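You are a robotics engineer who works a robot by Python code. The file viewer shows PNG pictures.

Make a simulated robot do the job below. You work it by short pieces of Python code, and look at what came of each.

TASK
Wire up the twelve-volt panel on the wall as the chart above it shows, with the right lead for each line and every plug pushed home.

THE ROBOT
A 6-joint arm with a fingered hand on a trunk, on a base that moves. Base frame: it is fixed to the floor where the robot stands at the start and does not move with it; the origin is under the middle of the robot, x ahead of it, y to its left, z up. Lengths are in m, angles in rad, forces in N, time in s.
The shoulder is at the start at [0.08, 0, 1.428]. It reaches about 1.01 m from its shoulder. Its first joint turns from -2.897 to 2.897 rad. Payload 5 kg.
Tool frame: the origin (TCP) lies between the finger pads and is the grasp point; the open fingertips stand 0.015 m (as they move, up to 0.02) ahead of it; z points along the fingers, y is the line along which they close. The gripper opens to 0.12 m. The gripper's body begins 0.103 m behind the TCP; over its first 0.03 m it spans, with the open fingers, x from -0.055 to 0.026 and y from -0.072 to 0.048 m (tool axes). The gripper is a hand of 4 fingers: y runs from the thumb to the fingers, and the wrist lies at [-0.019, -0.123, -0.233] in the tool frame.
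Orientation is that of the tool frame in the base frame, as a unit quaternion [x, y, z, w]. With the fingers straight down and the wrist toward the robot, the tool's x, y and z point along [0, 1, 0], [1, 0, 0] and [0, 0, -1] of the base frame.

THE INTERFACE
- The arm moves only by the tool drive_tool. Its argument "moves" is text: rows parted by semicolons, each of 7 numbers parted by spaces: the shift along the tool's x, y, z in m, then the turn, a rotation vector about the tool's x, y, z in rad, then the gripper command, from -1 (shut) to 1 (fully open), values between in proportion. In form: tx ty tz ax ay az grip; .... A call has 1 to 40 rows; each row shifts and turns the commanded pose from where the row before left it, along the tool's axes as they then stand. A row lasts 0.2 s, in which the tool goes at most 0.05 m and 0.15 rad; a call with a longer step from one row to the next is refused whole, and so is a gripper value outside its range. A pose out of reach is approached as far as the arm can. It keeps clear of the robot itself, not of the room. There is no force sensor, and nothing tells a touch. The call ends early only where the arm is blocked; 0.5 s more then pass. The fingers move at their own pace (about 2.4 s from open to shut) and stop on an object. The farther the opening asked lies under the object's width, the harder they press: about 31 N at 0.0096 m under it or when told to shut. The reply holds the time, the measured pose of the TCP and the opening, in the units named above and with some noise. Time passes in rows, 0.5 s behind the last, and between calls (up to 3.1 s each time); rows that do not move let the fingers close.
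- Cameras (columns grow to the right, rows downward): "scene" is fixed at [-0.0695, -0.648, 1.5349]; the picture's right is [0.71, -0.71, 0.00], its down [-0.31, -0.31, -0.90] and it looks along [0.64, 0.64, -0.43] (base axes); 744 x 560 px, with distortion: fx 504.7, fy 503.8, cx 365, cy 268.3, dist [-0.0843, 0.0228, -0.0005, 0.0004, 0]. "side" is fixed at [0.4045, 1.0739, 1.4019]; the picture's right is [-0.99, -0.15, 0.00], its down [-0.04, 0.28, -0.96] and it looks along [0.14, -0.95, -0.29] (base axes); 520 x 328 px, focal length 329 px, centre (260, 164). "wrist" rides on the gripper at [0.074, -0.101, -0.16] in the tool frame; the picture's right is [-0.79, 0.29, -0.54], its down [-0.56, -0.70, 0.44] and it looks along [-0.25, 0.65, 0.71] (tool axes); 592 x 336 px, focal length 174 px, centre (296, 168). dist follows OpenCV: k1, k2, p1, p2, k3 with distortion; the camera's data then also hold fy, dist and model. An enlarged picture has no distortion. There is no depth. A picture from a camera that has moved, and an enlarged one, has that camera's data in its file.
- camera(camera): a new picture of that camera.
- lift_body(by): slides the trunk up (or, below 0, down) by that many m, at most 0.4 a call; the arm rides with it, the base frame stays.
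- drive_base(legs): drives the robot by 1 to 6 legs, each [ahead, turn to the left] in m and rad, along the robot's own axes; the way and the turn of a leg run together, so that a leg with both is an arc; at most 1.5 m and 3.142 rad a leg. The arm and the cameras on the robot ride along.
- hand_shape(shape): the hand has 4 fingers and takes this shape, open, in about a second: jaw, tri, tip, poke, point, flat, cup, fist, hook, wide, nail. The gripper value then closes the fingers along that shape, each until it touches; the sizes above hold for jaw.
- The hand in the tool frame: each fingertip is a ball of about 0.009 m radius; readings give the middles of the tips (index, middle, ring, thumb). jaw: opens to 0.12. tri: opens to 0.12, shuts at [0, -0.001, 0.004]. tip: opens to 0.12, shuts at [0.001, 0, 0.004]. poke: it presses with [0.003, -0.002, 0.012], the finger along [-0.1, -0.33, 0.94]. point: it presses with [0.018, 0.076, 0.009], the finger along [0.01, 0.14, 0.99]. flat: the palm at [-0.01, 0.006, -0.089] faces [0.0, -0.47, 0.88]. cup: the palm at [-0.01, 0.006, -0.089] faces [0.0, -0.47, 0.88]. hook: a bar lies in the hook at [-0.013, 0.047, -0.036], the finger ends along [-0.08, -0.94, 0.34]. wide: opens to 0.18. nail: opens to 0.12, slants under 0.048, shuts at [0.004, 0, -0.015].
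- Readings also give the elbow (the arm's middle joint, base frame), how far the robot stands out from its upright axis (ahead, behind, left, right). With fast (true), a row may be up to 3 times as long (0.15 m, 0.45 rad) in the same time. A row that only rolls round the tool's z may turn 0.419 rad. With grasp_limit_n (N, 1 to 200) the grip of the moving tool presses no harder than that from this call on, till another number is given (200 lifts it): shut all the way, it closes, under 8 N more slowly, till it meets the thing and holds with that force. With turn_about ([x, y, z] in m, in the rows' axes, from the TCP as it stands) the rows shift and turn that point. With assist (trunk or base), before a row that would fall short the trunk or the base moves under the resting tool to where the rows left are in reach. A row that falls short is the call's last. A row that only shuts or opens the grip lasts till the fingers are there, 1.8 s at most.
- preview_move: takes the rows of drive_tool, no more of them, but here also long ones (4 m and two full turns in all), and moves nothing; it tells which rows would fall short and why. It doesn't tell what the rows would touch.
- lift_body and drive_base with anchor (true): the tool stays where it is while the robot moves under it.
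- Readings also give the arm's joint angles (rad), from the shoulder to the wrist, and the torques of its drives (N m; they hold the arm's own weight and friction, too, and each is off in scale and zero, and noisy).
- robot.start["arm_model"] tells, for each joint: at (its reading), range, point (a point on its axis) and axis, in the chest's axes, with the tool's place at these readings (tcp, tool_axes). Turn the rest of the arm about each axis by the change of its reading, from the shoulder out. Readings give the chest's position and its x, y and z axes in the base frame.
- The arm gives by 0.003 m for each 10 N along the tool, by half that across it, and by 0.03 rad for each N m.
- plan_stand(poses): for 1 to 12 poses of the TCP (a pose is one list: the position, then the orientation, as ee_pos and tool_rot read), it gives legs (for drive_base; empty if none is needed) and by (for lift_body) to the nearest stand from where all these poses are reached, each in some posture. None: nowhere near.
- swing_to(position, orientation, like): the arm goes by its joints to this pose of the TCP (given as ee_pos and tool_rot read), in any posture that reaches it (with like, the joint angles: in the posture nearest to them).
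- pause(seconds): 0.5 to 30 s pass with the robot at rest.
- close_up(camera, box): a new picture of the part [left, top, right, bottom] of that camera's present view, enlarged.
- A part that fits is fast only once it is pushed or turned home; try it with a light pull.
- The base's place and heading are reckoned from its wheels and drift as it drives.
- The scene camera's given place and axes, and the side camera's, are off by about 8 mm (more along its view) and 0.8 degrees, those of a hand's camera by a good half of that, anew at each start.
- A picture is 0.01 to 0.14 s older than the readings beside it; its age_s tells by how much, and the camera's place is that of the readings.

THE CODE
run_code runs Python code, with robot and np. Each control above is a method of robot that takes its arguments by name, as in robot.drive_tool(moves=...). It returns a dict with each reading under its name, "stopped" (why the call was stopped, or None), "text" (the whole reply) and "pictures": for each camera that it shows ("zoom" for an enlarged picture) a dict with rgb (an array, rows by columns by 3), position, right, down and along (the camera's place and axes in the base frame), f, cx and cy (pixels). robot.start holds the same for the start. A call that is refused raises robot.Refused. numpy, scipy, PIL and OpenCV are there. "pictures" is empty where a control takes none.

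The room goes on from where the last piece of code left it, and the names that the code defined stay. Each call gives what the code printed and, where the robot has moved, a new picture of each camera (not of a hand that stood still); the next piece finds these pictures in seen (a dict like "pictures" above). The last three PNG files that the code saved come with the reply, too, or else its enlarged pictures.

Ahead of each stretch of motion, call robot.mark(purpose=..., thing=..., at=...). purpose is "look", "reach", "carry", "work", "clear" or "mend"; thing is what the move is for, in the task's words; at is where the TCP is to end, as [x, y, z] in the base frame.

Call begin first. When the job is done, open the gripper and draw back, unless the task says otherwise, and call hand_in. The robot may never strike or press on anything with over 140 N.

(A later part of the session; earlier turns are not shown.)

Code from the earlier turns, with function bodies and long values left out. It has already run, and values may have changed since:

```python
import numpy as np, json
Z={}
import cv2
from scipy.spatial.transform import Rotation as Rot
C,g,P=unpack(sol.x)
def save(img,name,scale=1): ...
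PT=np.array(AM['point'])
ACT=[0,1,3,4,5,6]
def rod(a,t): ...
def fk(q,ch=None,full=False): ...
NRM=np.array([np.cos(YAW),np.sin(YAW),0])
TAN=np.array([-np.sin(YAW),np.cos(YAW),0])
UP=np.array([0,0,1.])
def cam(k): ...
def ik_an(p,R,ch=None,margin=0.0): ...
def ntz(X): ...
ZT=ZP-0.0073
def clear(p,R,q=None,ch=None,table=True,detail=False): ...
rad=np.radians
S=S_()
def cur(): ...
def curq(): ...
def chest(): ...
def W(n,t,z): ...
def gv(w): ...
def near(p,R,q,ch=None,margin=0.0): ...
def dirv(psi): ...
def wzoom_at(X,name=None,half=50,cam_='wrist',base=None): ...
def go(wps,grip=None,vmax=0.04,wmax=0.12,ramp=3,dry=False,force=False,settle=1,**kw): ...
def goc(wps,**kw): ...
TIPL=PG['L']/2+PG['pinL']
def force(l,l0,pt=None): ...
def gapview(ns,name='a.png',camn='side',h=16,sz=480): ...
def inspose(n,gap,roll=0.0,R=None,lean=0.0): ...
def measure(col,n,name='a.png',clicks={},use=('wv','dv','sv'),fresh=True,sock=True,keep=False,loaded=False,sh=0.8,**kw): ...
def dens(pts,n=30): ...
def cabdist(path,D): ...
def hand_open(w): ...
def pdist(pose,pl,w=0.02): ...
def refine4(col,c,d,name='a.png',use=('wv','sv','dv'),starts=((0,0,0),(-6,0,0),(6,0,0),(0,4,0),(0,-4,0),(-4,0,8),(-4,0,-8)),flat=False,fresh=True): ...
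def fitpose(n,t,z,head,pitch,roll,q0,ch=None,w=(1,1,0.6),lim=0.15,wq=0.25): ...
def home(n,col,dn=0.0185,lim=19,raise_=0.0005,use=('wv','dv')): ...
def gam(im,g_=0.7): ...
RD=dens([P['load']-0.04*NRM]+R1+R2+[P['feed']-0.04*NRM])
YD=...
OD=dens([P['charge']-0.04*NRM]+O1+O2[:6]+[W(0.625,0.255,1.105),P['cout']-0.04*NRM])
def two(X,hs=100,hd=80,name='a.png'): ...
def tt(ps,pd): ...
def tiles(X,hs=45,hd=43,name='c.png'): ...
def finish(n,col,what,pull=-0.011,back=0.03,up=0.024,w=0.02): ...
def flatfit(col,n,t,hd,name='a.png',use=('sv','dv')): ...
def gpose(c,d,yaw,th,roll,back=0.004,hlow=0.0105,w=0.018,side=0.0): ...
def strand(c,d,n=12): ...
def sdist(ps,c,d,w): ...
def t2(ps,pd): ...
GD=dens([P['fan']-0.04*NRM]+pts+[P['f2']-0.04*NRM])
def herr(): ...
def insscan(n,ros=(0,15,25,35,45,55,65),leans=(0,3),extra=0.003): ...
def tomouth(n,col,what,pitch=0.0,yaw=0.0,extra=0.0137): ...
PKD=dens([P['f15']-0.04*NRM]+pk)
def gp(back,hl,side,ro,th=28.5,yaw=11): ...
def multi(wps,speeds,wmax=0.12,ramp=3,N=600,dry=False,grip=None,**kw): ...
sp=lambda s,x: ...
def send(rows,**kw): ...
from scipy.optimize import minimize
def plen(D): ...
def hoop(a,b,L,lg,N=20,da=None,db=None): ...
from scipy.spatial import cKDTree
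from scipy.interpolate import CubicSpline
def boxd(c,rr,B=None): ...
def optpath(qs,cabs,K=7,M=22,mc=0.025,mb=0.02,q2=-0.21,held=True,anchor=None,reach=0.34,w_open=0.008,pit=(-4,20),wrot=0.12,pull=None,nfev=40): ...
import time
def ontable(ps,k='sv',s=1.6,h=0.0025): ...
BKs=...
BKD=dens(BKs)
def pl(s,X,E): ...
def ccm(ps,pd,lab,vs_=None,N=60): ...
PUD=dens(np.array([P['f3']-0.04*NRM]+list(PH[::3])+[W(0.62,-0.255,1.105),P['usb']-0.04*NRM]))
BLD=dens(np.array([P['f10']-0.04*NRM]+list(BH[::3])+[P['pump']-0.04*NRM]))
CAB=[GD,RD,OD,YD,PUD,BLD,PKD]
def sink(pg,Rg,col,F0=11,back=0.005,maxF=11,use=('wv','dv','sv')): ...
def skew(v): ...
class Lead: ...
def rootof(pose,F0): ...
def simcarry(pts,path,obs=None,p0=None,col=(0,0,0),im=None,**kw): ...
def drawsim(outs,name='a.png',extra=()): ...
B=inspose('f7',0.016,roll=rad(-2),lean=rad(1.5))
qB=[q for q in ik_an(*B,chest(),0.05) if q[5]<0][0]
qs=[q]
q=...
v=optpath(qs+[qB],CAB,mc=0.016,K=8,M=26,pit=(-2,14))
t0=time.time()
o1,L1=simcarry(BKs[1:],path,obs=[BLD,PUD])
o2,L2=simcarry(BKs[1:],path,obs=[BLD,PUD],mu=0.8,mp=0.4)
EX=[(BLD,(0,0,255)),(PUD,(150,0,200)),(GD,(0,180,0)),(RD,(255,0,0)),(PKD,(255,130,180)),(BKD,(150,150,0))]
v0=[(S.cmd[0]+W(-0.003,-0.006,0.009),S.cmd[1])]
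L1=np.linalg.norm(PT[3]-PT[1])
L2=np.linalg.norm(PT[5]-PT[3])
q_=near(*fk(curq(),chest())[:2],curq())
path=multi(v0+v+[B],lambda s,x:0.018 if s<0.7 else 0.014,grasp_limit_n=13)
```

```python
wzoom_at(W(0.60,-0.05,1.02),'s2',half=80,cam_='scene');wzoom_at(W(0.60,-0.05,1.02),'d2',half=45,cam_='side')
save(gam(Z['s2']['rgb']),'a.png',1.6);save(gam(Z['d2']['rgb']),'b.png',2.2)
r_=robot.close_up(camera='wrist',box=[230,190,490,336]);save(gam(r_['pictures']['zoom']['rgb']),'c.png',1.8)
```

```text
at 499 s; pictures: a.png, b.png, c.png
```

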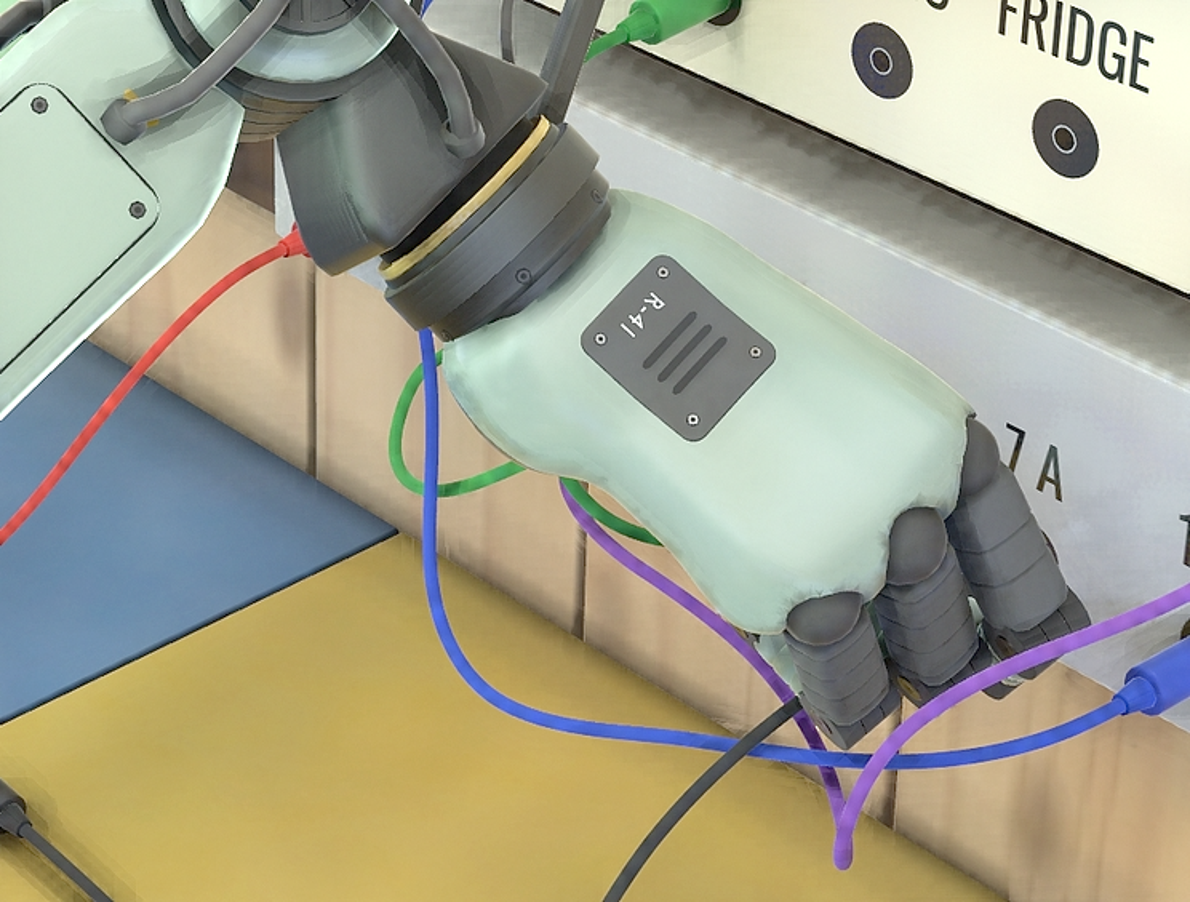

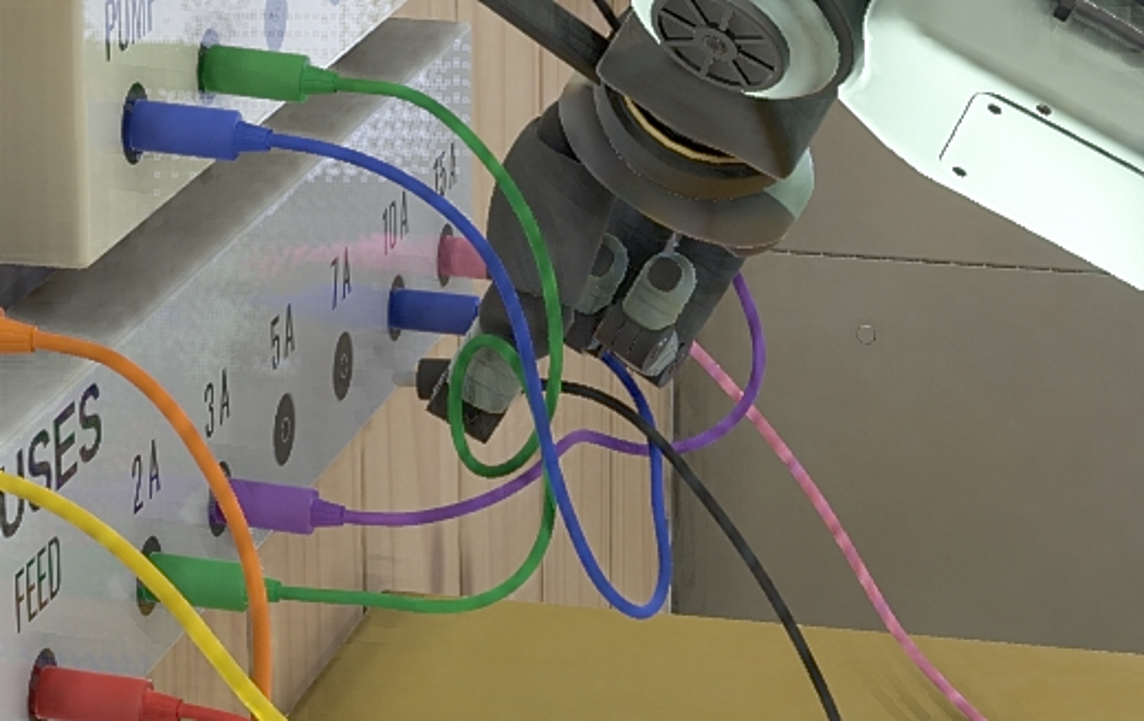

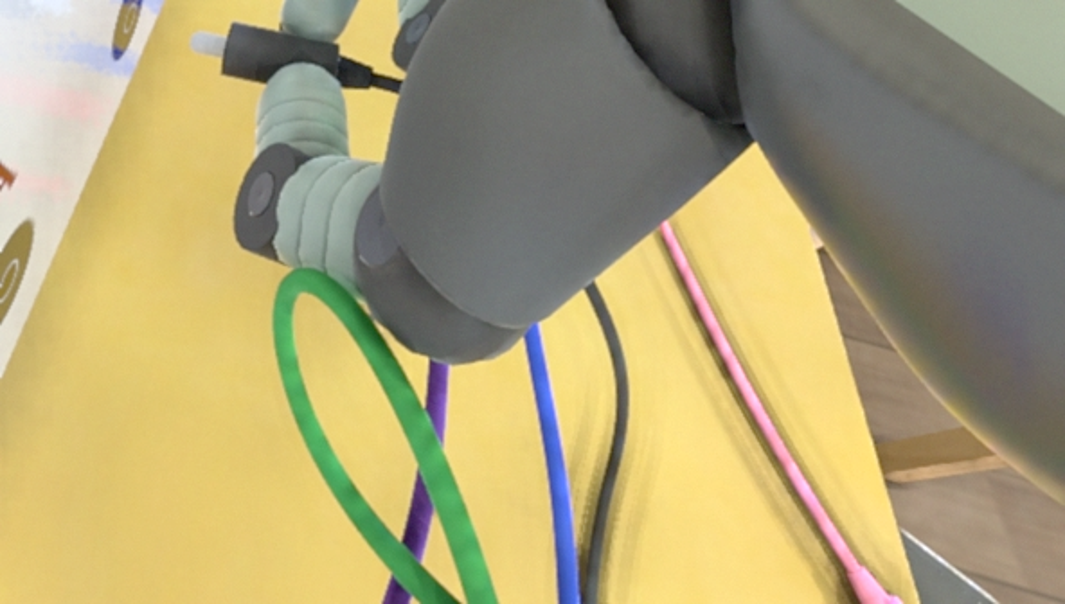

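```python
f=tomouth('f7','bla','black lead: push the plug into FUSE 7 A',pitch=0.5,yaw=0.5)
```

```text
q [ 0.06  0.25  0.    1.77 -0.71 -1.54  1.66] clear at home (np.float64(0.009860251730181138), (np.int64(3), np.int64(1)))
rows 2 max joint step 0.03 limit margin 0.46 clearance 0.019 (row,sphere,box (1, 25, 15)) q_end [ 0.06  0.25  0.    1.77 -0.71 -1.54  1.66]
t=499.7 ntz [ 0.665  -0.1301  0.972 ] open 0.0073 err mm [ 0.1  0.6 -3.4] rot [-2.  9. -5.] tips [0.005, 0.0112, -0.0152] [0.0026, -0.0148, -0.0169]
landmark usb [ 2.1 -1.7] [88]
socket in wrist view (array([2.9, 4.3]), 0.32) others ['usb_p']
dir [ 1.     0.007 -0.004] hand err [ 0.8 -0.5  0.3] n [79, 26, 81, 23] sd tip [0.15 0.27 0.23] tip-sock mm [-1.2  1.3 -0.7]
plug centre from tips mm: along 6.7 side -0.8 below 5.9 tips apart 26.2 tilt 29.7
at 500 s; pictures: scene, wrist, side, a.png
```

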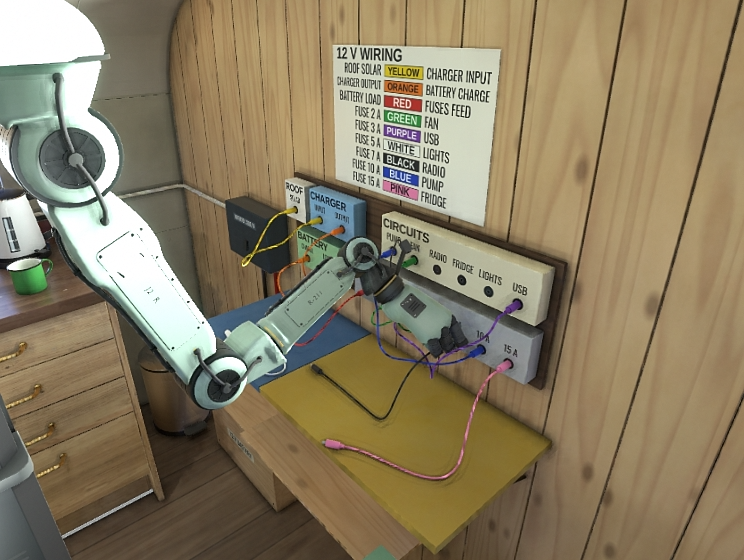

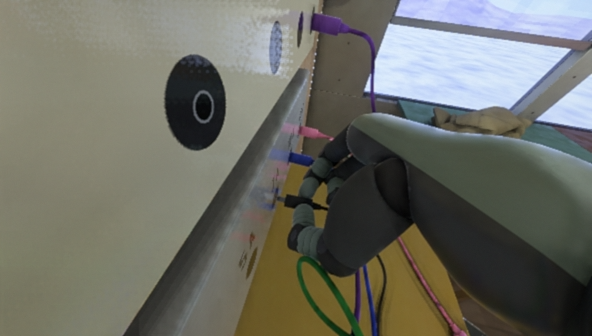

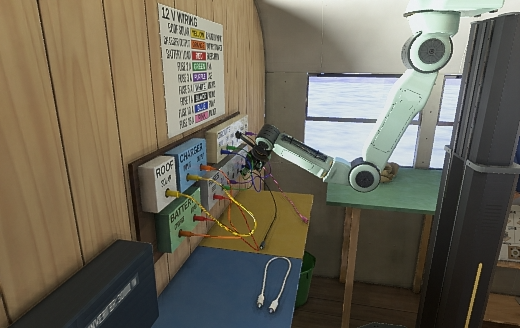

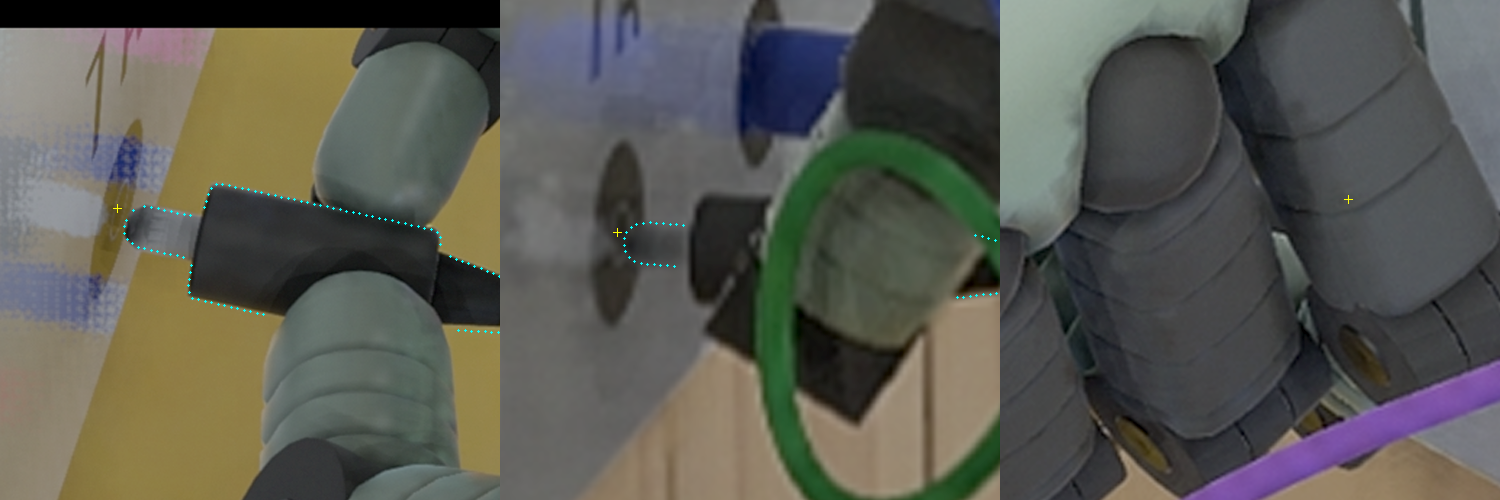

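```python
f=measure('bla','f7',keep=True,name='c.png')
e=ntz(S.f['c']+TIPL*S.f['d']-P['f7'])
if np.abs(e[1:]).max()<0.0025:
    f=home('f7','bla',dn=0.0175)
    wzoom_at(P['f7'],'wv',half=22);save(gam(Z['wv']['rgb']),'c.png',1.5)
```

```text
landmark usb [ 2.1 -1.7] [87]
socket in wrist view (array([2.9, 4.3]), 0.31) others ['usb_p']
dir [ 1.     0.005 -0.009] hand err [ 0.8 -0.5  0.3] n [79, 26, 83, 24, 83, 29] sd tip [0.15 0.26 0.2 ] tip-sock mm [-1.2  1.3 -0.7]
plug centre from tips mm: along 6.7 side -0.9 below 5.7 tips apart 26.2 tilt 30.0
rows 7 max joint step 0.01 limit margin 0.46 clearance 0.005 (row,sphere,box (6, 3, 1)) q_end [ 0.06  0.29  0.    1.71 -0.71 -1.53  1.67]
t=501.3 ntz [ 0.6784 -0.1323  0.9754] open 0.0047 err mm [-5.2 -0.3 -1.2] rot [-2.  9. -5.] tips [0.0079, 0.0114, -0.0141] [-0.0003, -0.0146, -0.0177]
force [10.5 -1.3  1.6]
others []
dir [ 0.995  0.051 -0.091] hand err [1.4 0.3 0.4] n [61, 19] sd tip [0.34 1.06 0.62] tip-sock mm [11.7  0.5 -2.5]
plug centre from tips mm: along 6.1 side -0.4 below 6.6 tips apart 27.5 tilt 34.5
at 501 s; pictures: scene, wrist, side, b.png, a.png, c.png
```

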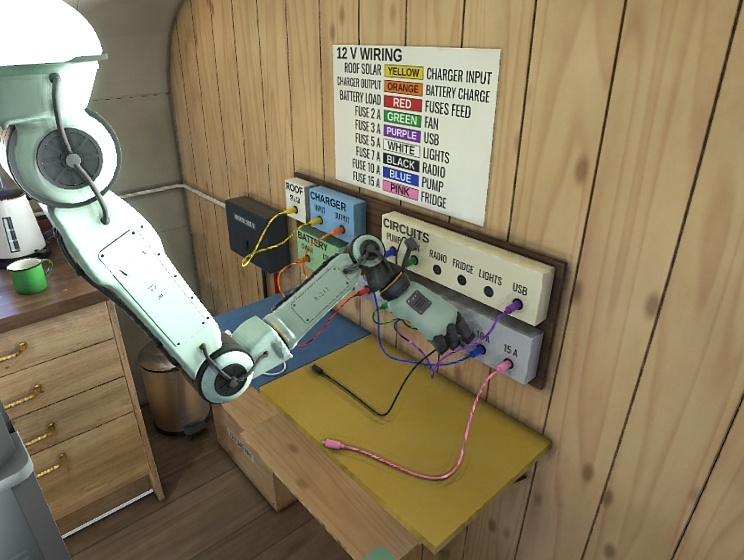

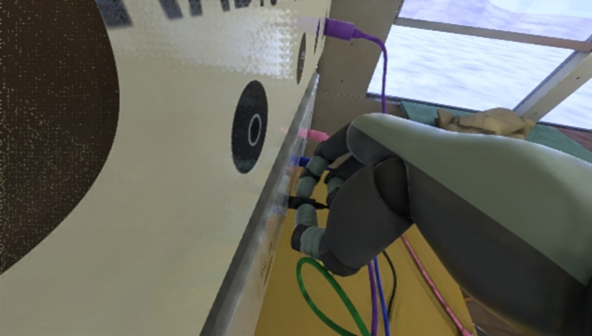

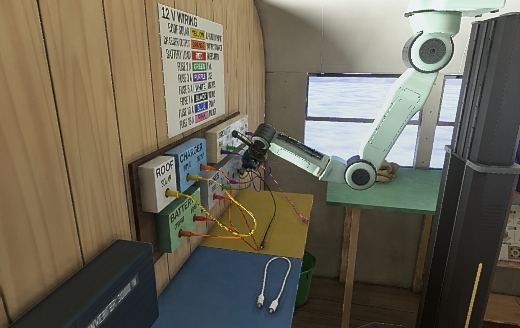

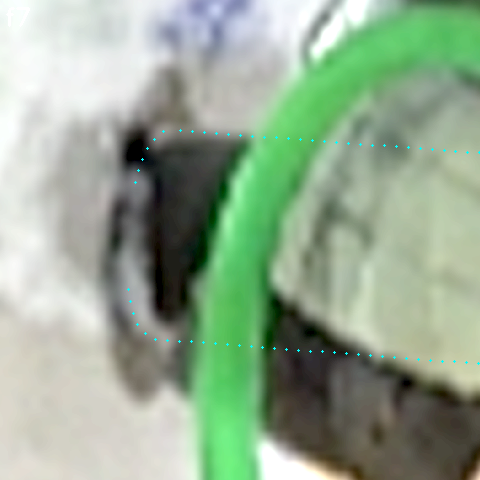

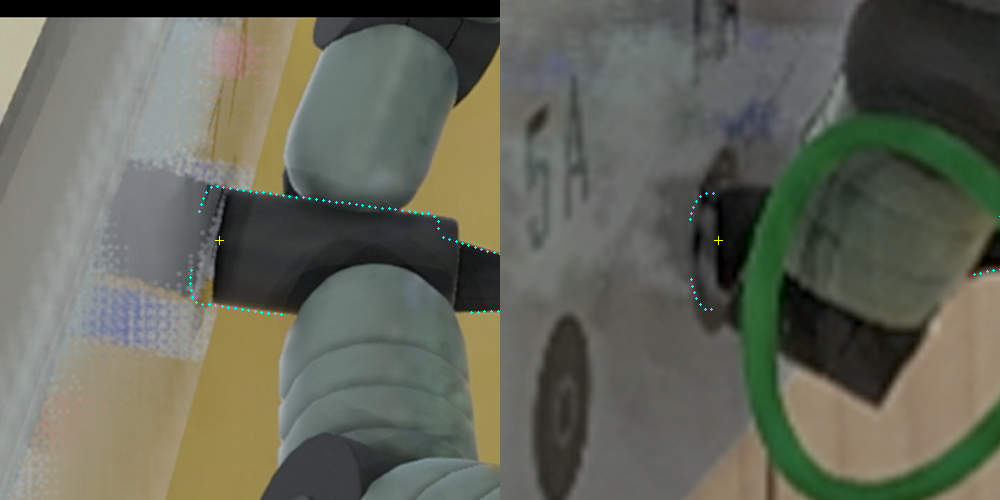

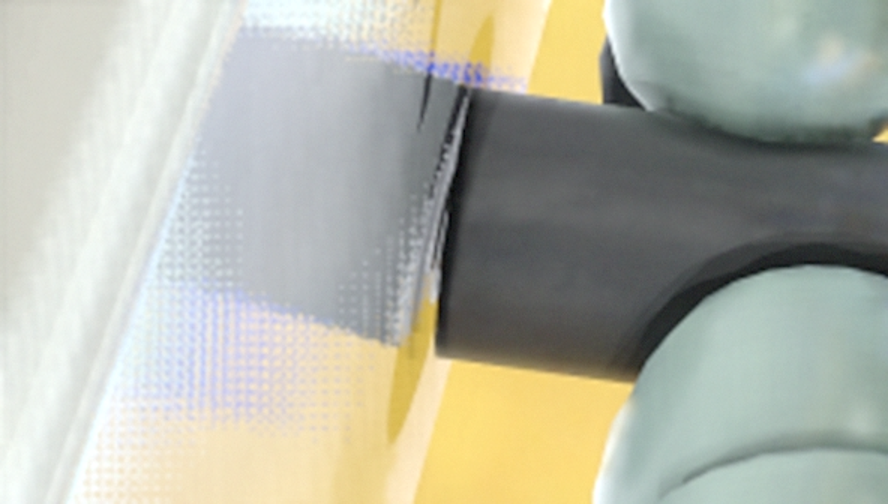

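```python
goc([(S.cmd[0]+W(0,0.003,-0.0015),S.cmd[1]),(S.cmd[0]+W(0.0015,0.0035,-0.002),S.cmd[1])],vmax=0.003,ramp=1,settle=0,force=True);print('force',force(S.log[-1],S.L0)[0])
wzoom_at(P['f7'],'wv',half=22);save(gam(Z['wv']['rgb']),'c.png',1.5);gapview(['f7'],name='b.png')
```

```text
rows 2 max joint step 0.01 limit margin 0.48 clearance 0.003 (row,sphere,box (1, 3, 1)) q_end [ 0.06  0.3   0.    1.69 -0.71 -1.53  1.68]
t=502.0 ntz [ 0.679  -0.1315  0.9734] open 0.0048 err mm [-6.2 -3.  -1.2] rot [ -5.   5. -10.] tips [0.0069, 0.0109, -0.0139] [-0.0003, -0.0146, -0.0177]
force [12.7  3.1 -0.5]
at 502 s; pictures: scene, wrist, side, c.png, b.png
```

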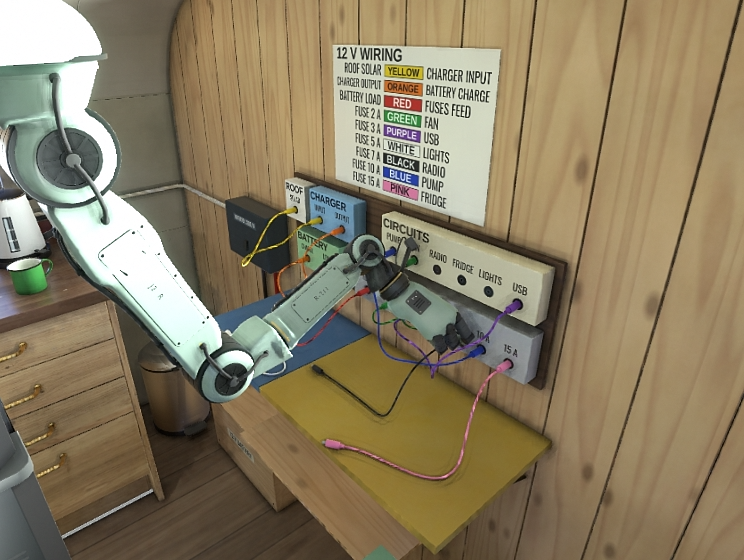

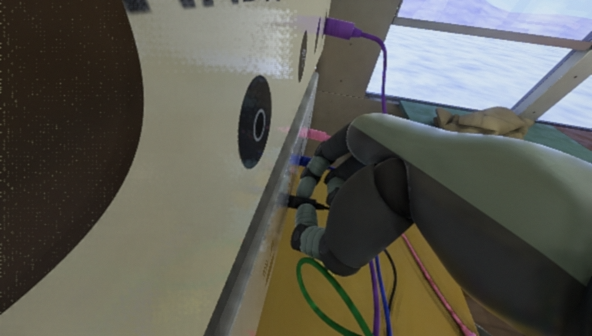

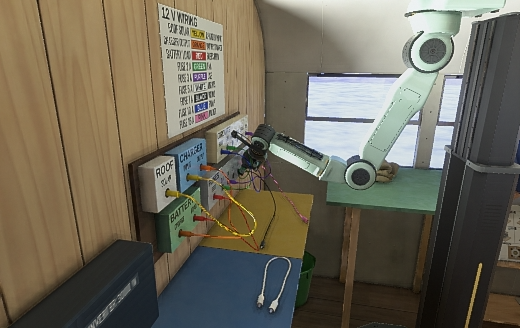

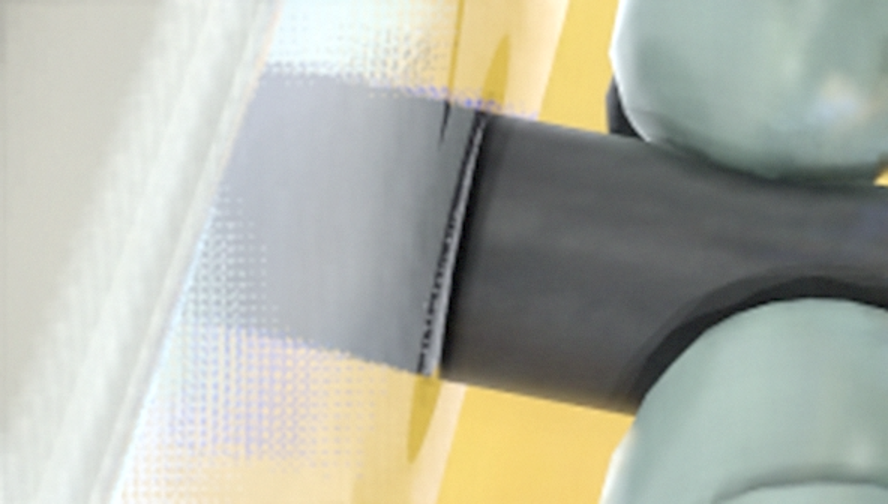

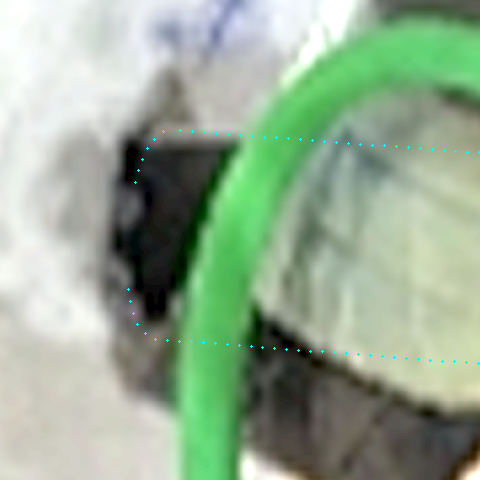

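```python
S.dt=cur()[1].T@NRM;S.ct=cur()[1].T@(P['f7']-0.014*NRM-cur()[0]);print(S.dt,S.ct)
S.cmd0=S.cmd
print(finish('f7','bla','black lead in FUSE 7 A',pull=-0.012,w=0.018,back=0.028,up=0.028))
```

```text
[ 0.8665 -0.0804  0.4926] [ 0.0055 -0.0019 -0.0097]
rows 5 max joint step 0.01 limit margin 0.47 clearance 0.006 (row,sphere,box (0, 3, 1)) q_end [ 0.05  0.27  0.    1.73 -0.72 -1.54  1.67]
t=503.2 ntz [ 0.6766 -0.1285  0.9731] open 0.004 err mm [ 3.4 -0.  -1.5] rot [-2.  5. -5.] tips [0.0063, 0.012, -0.013] [0.0018, -0.0141, -0.0162]
pull force [-7.6  2.  -0.7]
rows 4 max joint step 0.05 limit margin 0.39 clearance 0.018 (row,sphere,box (0, 3, 1)) q_end [ 0.05  0.23  0.    1.88 -0.72 -1.62  1.6 ]
t=505.6 ntz [ 0.6453 -0.1292  1.0026] open 0.0197 err mm [ 0.3 -1.7  0. ] rot [-2.  7. -5.] tips [0.0039, 0.0191, -0.0152] [0.0026, -0.02, -0.0173]
(np.float64(-1.49), array([ 0.997, -0.029,  0.067]), [95, 51])
True
at 506 s; pictures: scene, wrist, side, b.png
```

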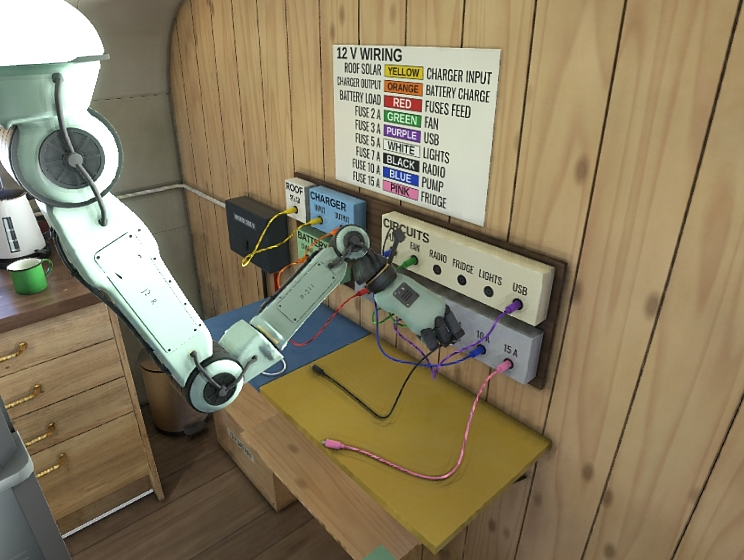

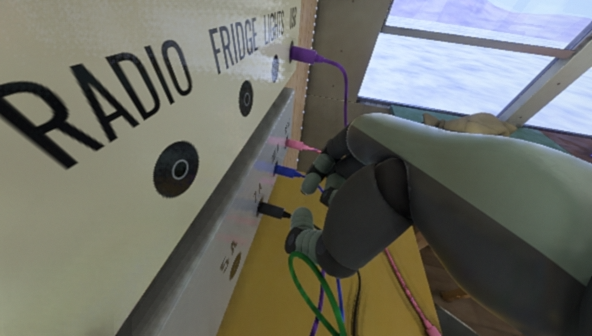

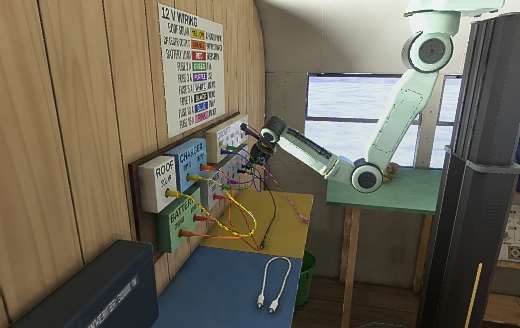

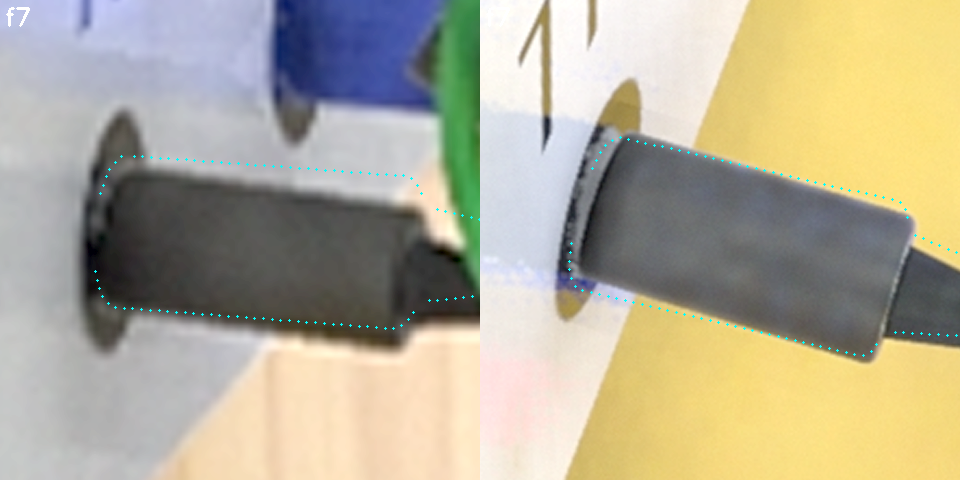

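```python
wzoom_at(W(0.60,-0.05,1.02),'d2',half=45,cam_='side');save(gam(Z['d2']['rgb']),'c.png',2.0)
two(W(0.47,0.28,0.84),hs=85,hd=75)
```

```text
at 506 s; pictures: c.png, a.png, b.png
```

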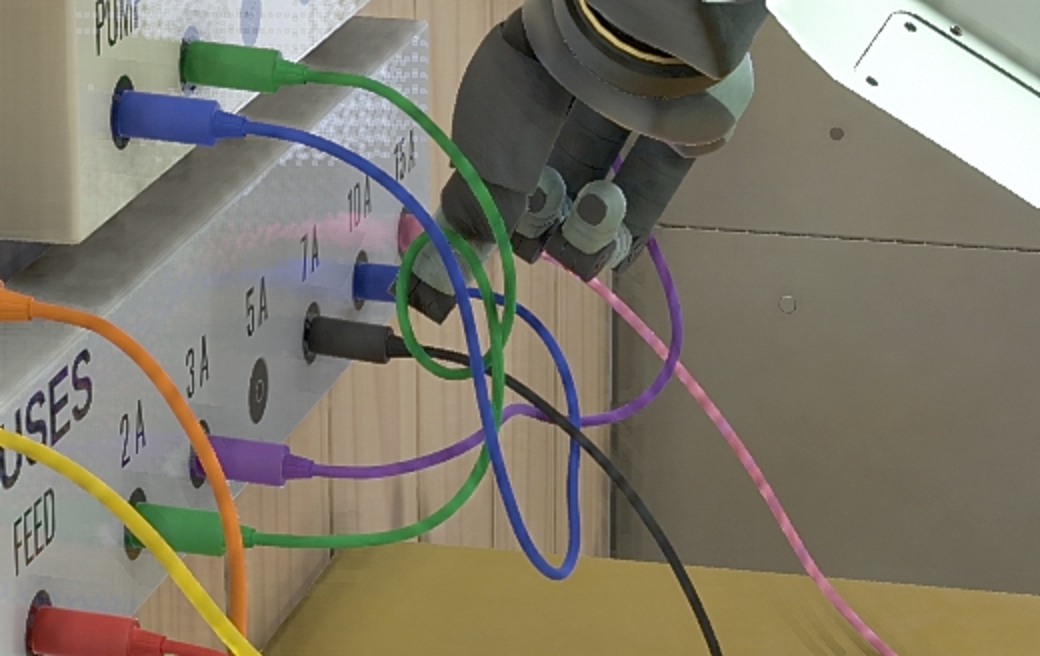

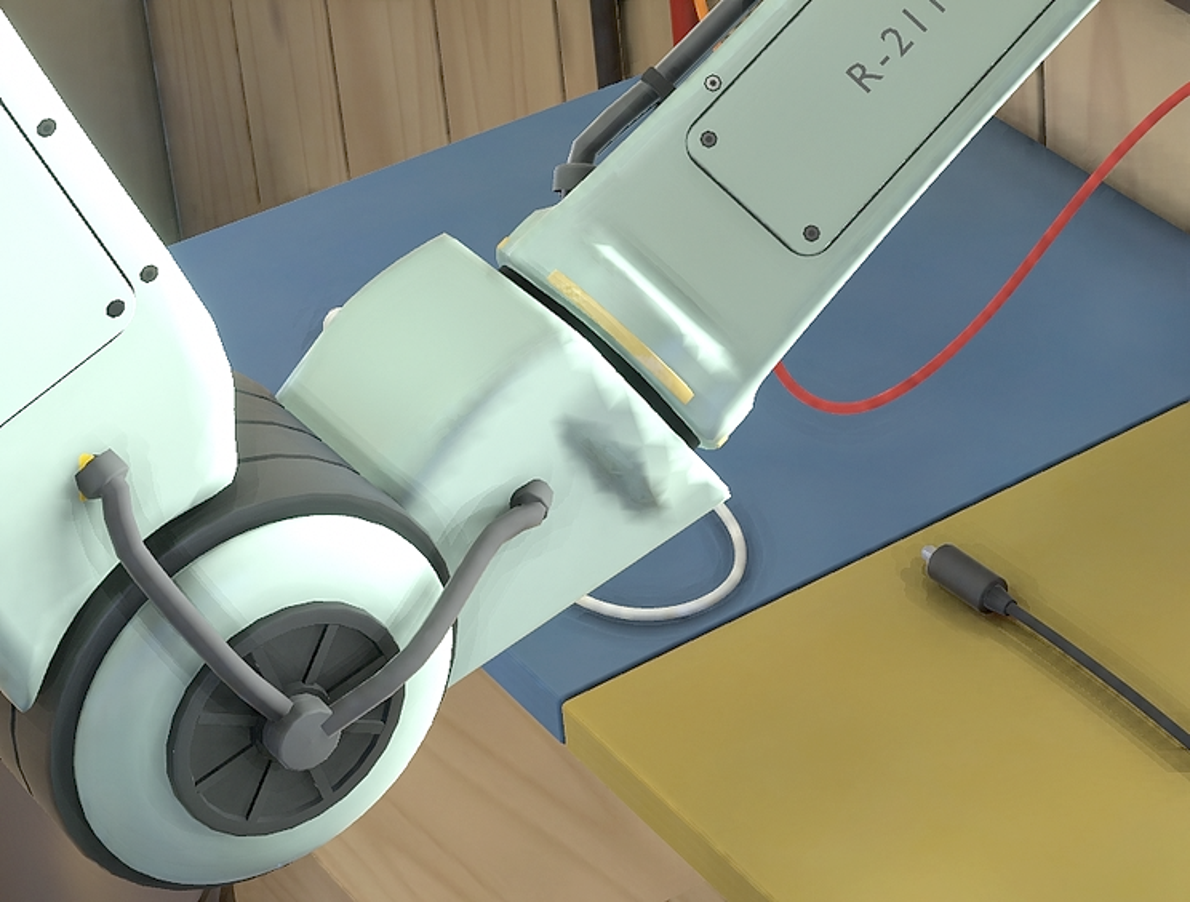

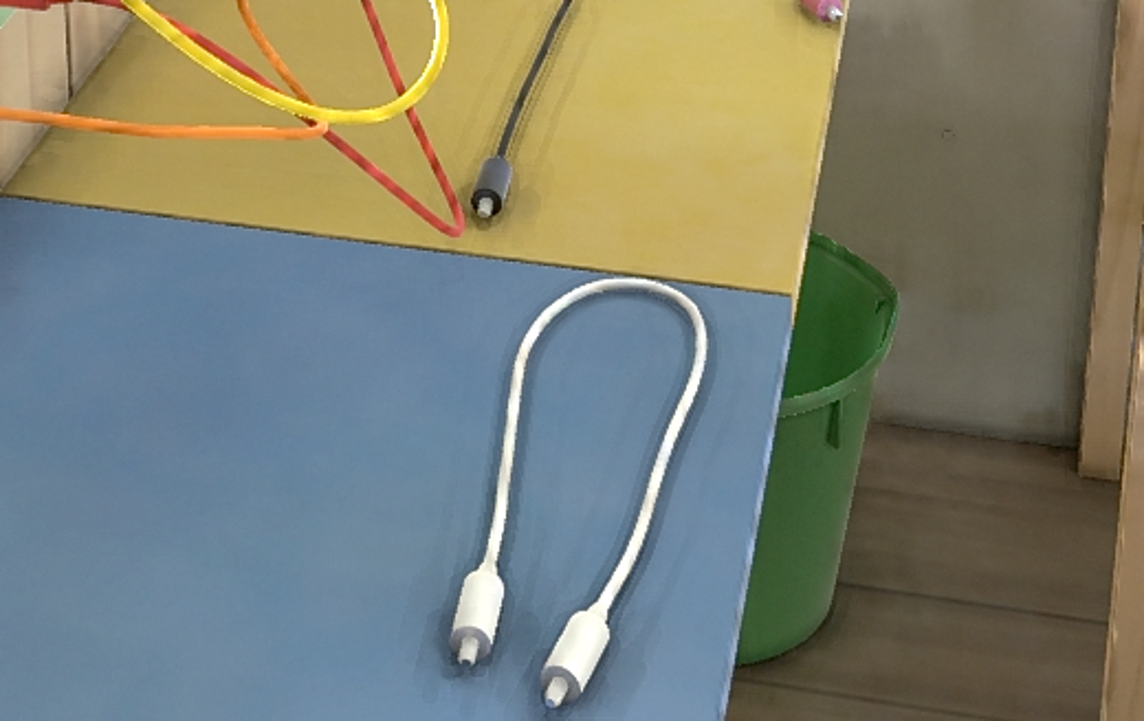

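```python
r_=robot.close_up(camera='wrist',box=[250,210,430,312]);save(gam(r_['pictures']['zoom']['rgb']),'c.png',1.8)
vs=[cam('sv'),cam('dv')]
WHs=ontable([(492,560),(502,490),(513,410),(522,355),(545,318),(590,290),(640,284),(685,302),(702,340),(692,390),(665,455),(640,535),(605,600)],k='dv',s=2.2)
print([ntz(x)[:2].round(3).tolist() for x in WHs],plen(WHs));WHD=dens(WHs)
w1=ontable([(479,613),(577,655)],k='dv',s=2.2,h=0.007);print(ntz(w1[0]),ntz(w1[1]))
cw,dw=refine4('whi',w1[0],dirv(rad(82)),use=('dv',),flat=True,starts=((0,0,0),(3,0,0),(-3,0,0)),name='a.png')
cw2,dw2=refine4('whi',w1[1],dirv(rad(68)),use=('dv',),flat=True,starts=((0,0,0),(3,0,0),(-3,0,0)),name='b.png')
```

```text
[[0.481, 0.377], [0.486, 0.339], [0.491, 0.292], [0.495, 0.256], [0.491, 0.23], [0.477, 0.206], [0.457, 0.197], [0.438, 0.206], [0.427, 0.23], [0.427, 0.264], [0.431, 0.306], [0.433, 0.352], [0.439, 0.388]] 0.4041949491587012
[0.4786 0.4091 0.8265] [0.4432 0.4214 0.8265]
at [0.4789 0.4102 0.8265] moved [0.3 1.1 0. ] heading 89.3 pitch -0.1 n [80] wrist offs [-0. -0.]
at [0.4435 0.4223 0.8265] moved [0.3 0.9 0. ] heading 76.1 pitch -0.1 n [83] wrist offs [-0. -0.]
at 506 s; pictures: c.png, a.png, b.png
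```

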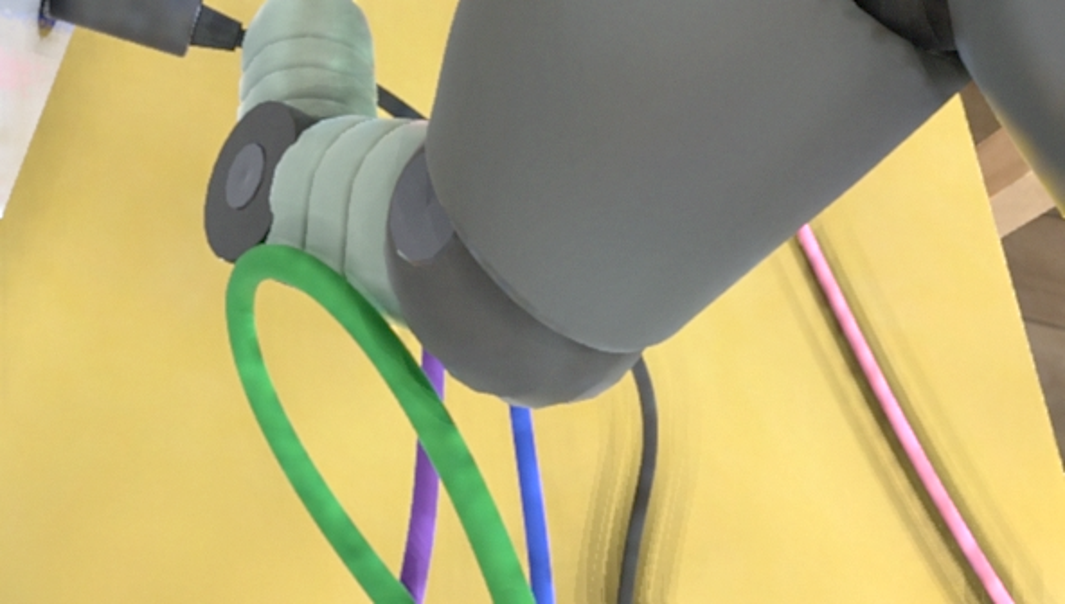

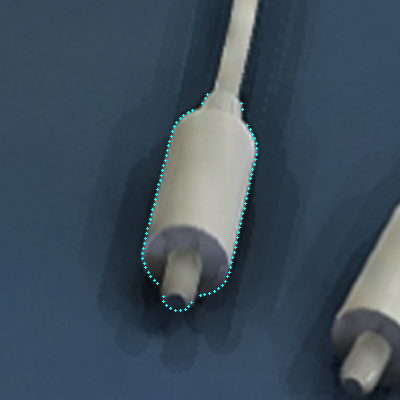

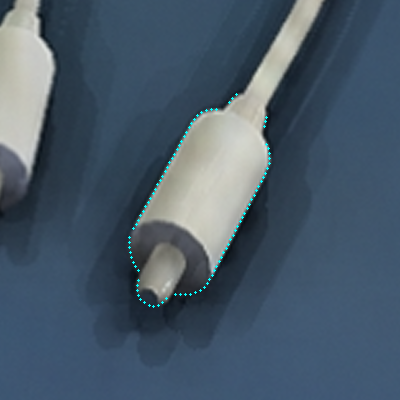

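```python
WL=dens(np.array([cw2-0.026*dw2]+[x+[0,0,0.003*(i==0)] for i,x in enumerate(WHs[::-1][1:5])]));WR=dens(np.array([cw-0.026*dw]+list(WHs[1:5])))
def hd(ps,D,w=0.019):
    H,r=hand_open(w);x=np.linalg.norm((ps[0]+H@ps[1].T)[:,None]-D[None],axis=2).min(1)-r-0.0025;return round(float(x.min())*1000,1),int(x.argmin())
print('right plug')
for yaw in (0,10,18,25):
    for roll in (2,5,8):
        ps=gpose(cw,dw,yaw,30,roll,back=0.005,hlow=0.0098,w=0.019,side=-0.002);sol=[q for q in ik_an(*ps,chest(),0.05) if q[5]<0]
        print(yaw,roll,pdist(ps,(cw2,dw2),0.019),hd(ps,WL),hd(ps,WR),[cabdist([ps,(ps[0]+0.02*UP,ps[1])],D) for D in (RD,YD,OD)],sol[0][ACT].round(2) if sol else None,clear(*ps,sol[0],chest(),table=False,detail=True)[0].round(3) if sol else None)
print('left plug')
for yaw in (-25,-15,0,15):
    for roll in (-8,-4,0):
        ps=gpose(cw2,dw2,yaw,30,roll,back=0.004,hlow=0.0098,w=0.019,side=0.002);sol=[q for q in ik_an(*ps,chest(),0.05) if q[5]<0]
        print(yaw,roll,pdist(ps,(cw,dw),0.019),hd(ps,WR),sol[0][ACT].round(2) if sol else None)
```

```text
right plug
0 2 (-1.5, 37) (0.4, 22) (0.2, 32) [[0.044, 0.039], [0.072, 0.055], [0.057, 0.044]] [-0.67  0.04  1.59 -0.07 -0.85  0.9 ] 0.142
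0 5 (0.4, 37) (3.0, 37) (1.3, 32) [[0.042, 0.038], [0.07, 0.053], [0.055, 0.042]] [-0.66  0.06  1.59 -0.03 -0.91  0.88] 0.139
0 8 (2.5, 37) (5.4, 37) (2.4, 32) [[0.041, 0.036], [0.067, 0.05], [0.054, 0.04]] [-0.64  0.07  1.58  0.02 -0.97  0.86] 0.137
10 2 (0.4, 37) (0.1, 22) (0.8, 32) [[0.038, 0.036], [0.069, 0.051], [0.055, 0.04]] [-0.6   0.06  1.57  0.16 -0.86  0.57] 0.136
10 5 (2.4, 37) (3.5, 22) (2.0, 32) [[0.037, 0.036], [0.066, 0.049], [0.054, 0.039]] [-0.59  0.08  1.56  0.18 -0.92  0.57] 0.134
10 8 (4.7, 37) (6.1, 37) (3.2, 32) [[0.035, 0.034], [0.06, 0.046], [0.051, 0.039]] [-0.58  0.1   1.55  0.2  -0.98  0.58] 0.131
18 2 (3.2, 37) (0.5, 22) (4.3, 32) [[0.034, 0.032], [0.066, 0.048], [0.051, 0.039]] [-0.55  0.09  1.53  0.32 -0.9   0.33] 0.133
18 5 (4.9, 37) (3.9, 22) (5.4, 32) [[0.032, 0.031], [0.062, 0.046], [0.049, 0.037]] [-0.54  0.11  1.52  0.32 -0.96  0.35] 0.131
18 8 (6.9, 37) (7.4, 22) (6.4, 32) [[0.03, 0.031], [0.055, 0.043], [0.047, 0.035]] [-0.54  0.13  1.51  0.32 -1.02  0.37] 0.128
25 2 (6.3, 37) (1.7, 22) (7.1, 34) [[0.026, 0.03], [0.064, 0.046], [0.049, 0.033]] [-0.51  0.12  1.49  0.44 -0.95  0.14] 0.131
25 5 (7.7, 37) (5.0, 22) (7.9, 34) [[0.025, 0.029], [0.058, 0.044], [0.047, 0.031]] [-0.51  0.14  1.48  0.43 -1.01  0.17] 0.129
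25 8 (9.4, 37) (8.4, 22) (8.7, 34) [[0.024, 0.029], [0.051, 0.04], [0.043, 0.029]] [-0.51  0.17  1.47  0.42 -1.07  0.2 ] 0.127
left plug
-25 -8 (3.2, 27) (13.0, 27) [-1.1   0.13  1.42 -0.91 -1.3   2.07]
-25 -4 (0.4, 27) (9.7, 38) [-1.07  0.12  1.45 -0.83 -1.29  2.04]
-25 0 (-1.4, 27) (6.4, 38) [-1.05  0.11  1.49 -0.75 -1.28  2.01]
-15 -8 (1.1, 27) (14.1, 38) [-1.05  0.05  1.5  -0.86 -1.14  1.9 ]
-15 -4 (-2.0, 27) (10.0, 38) [-1.02  0.05  1.53 -0.77 -1.14  1.86]
-15 0 (-4.1, 27) (6.9, 38) [-0.99  0.05  1.56 -0.68 -1.14  1.82]
0 -8 (-0.6, 27) (8.3, 33) [-0.95 -0.02  1.59 -0.69 -0.89  1.59]
0 -4 (-4.0, 27) (4.8, 33) [-0.92 -0.01  1.61 -0.58 -0.92  1.52]
0 0 (-6.4, 27) (2.3, 33) [-0.89 -0.    1.62 -0.48 -0.95  1.46]
15 -8 (-1.1, 27) (3.4, 30) [-0.81 -0.06  1.63 -0.34 -0.69  1.1 ]
15 -4 (-4.6, 27) (0.5, 30) [-0.79 -0.04  1.64 -0.24 -0.76  1.03]
15 0 (-7.2, 27) (-1.5, 30) [-0.77 -0.02  1.64 -0.16 -0.83  0.98]
at 506 s; pictures: none, as the robot has not moved
```

```python
p,R=S.cmd
wp=[(p+W(-0.045,-0.003,0.012),R),(p+W(-0.105,-0.006,0.022),rod(UP,rad(4))@R)]
path=go(wp,vmax=0.02,ramp=2,dry=True);print('pur',cabdist(path,PUD),'blu',cabdist(path,BLD),'gre(old)',cabdist(path,GD),near(*wp[-1],curq()).round(2))
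robot.mark(purpose='clear',thing='black lead: draw back out of the hoops',at=wp[-1][0].round(3).tolist())
S.L0=S.log[-1]
goc(wp,vmax=0.02,ramp=2,settle=0,grip=gv(0.019))
two(W(0.57,-0.03,0.98),hs=110,hd=65)
```

```text
rows 7 max joint step 0.06 limit margin 0.32 clearance 0.042 (row,sphere,box (0, 27, 23)) q_end [ 0.09 -0.    0.    2.25 -0.67 -1.67  1.45]
pur [0.025, 0.021, 0.024, 0.029, 0.035, 0.046, 0.052] blu [0.033, 0.04, 0.043, 0.049, 0.056, 0.061, 0.065] gre(old) [0.048, 0.051, 0.045, 0.041, 0.04, 0.036, 0.036] [ 0.09 -0.    0.    2.25 -0.67 -1.67  1.45]
rows 7 max joint step 0.06 limit margin 0.32 clearance 0.042 (row,sphere,box (0, 27, 23)) q_end [ 0.09 -0.    0.    2.25 -0.67 -1.67  1.45]
t=507.4 ntz [ 0.5422 -0.1322  1.0238] open 0.0198 err mm [ 2.2  1.4 -0.8] rot [-1. -1. -6.] tips [0.0039, 0.0191, -0.0152] [0.0033, -0.0198, -0.0164]
at 508 s; pictures: scene, wrist, side, a.png, b.png
```

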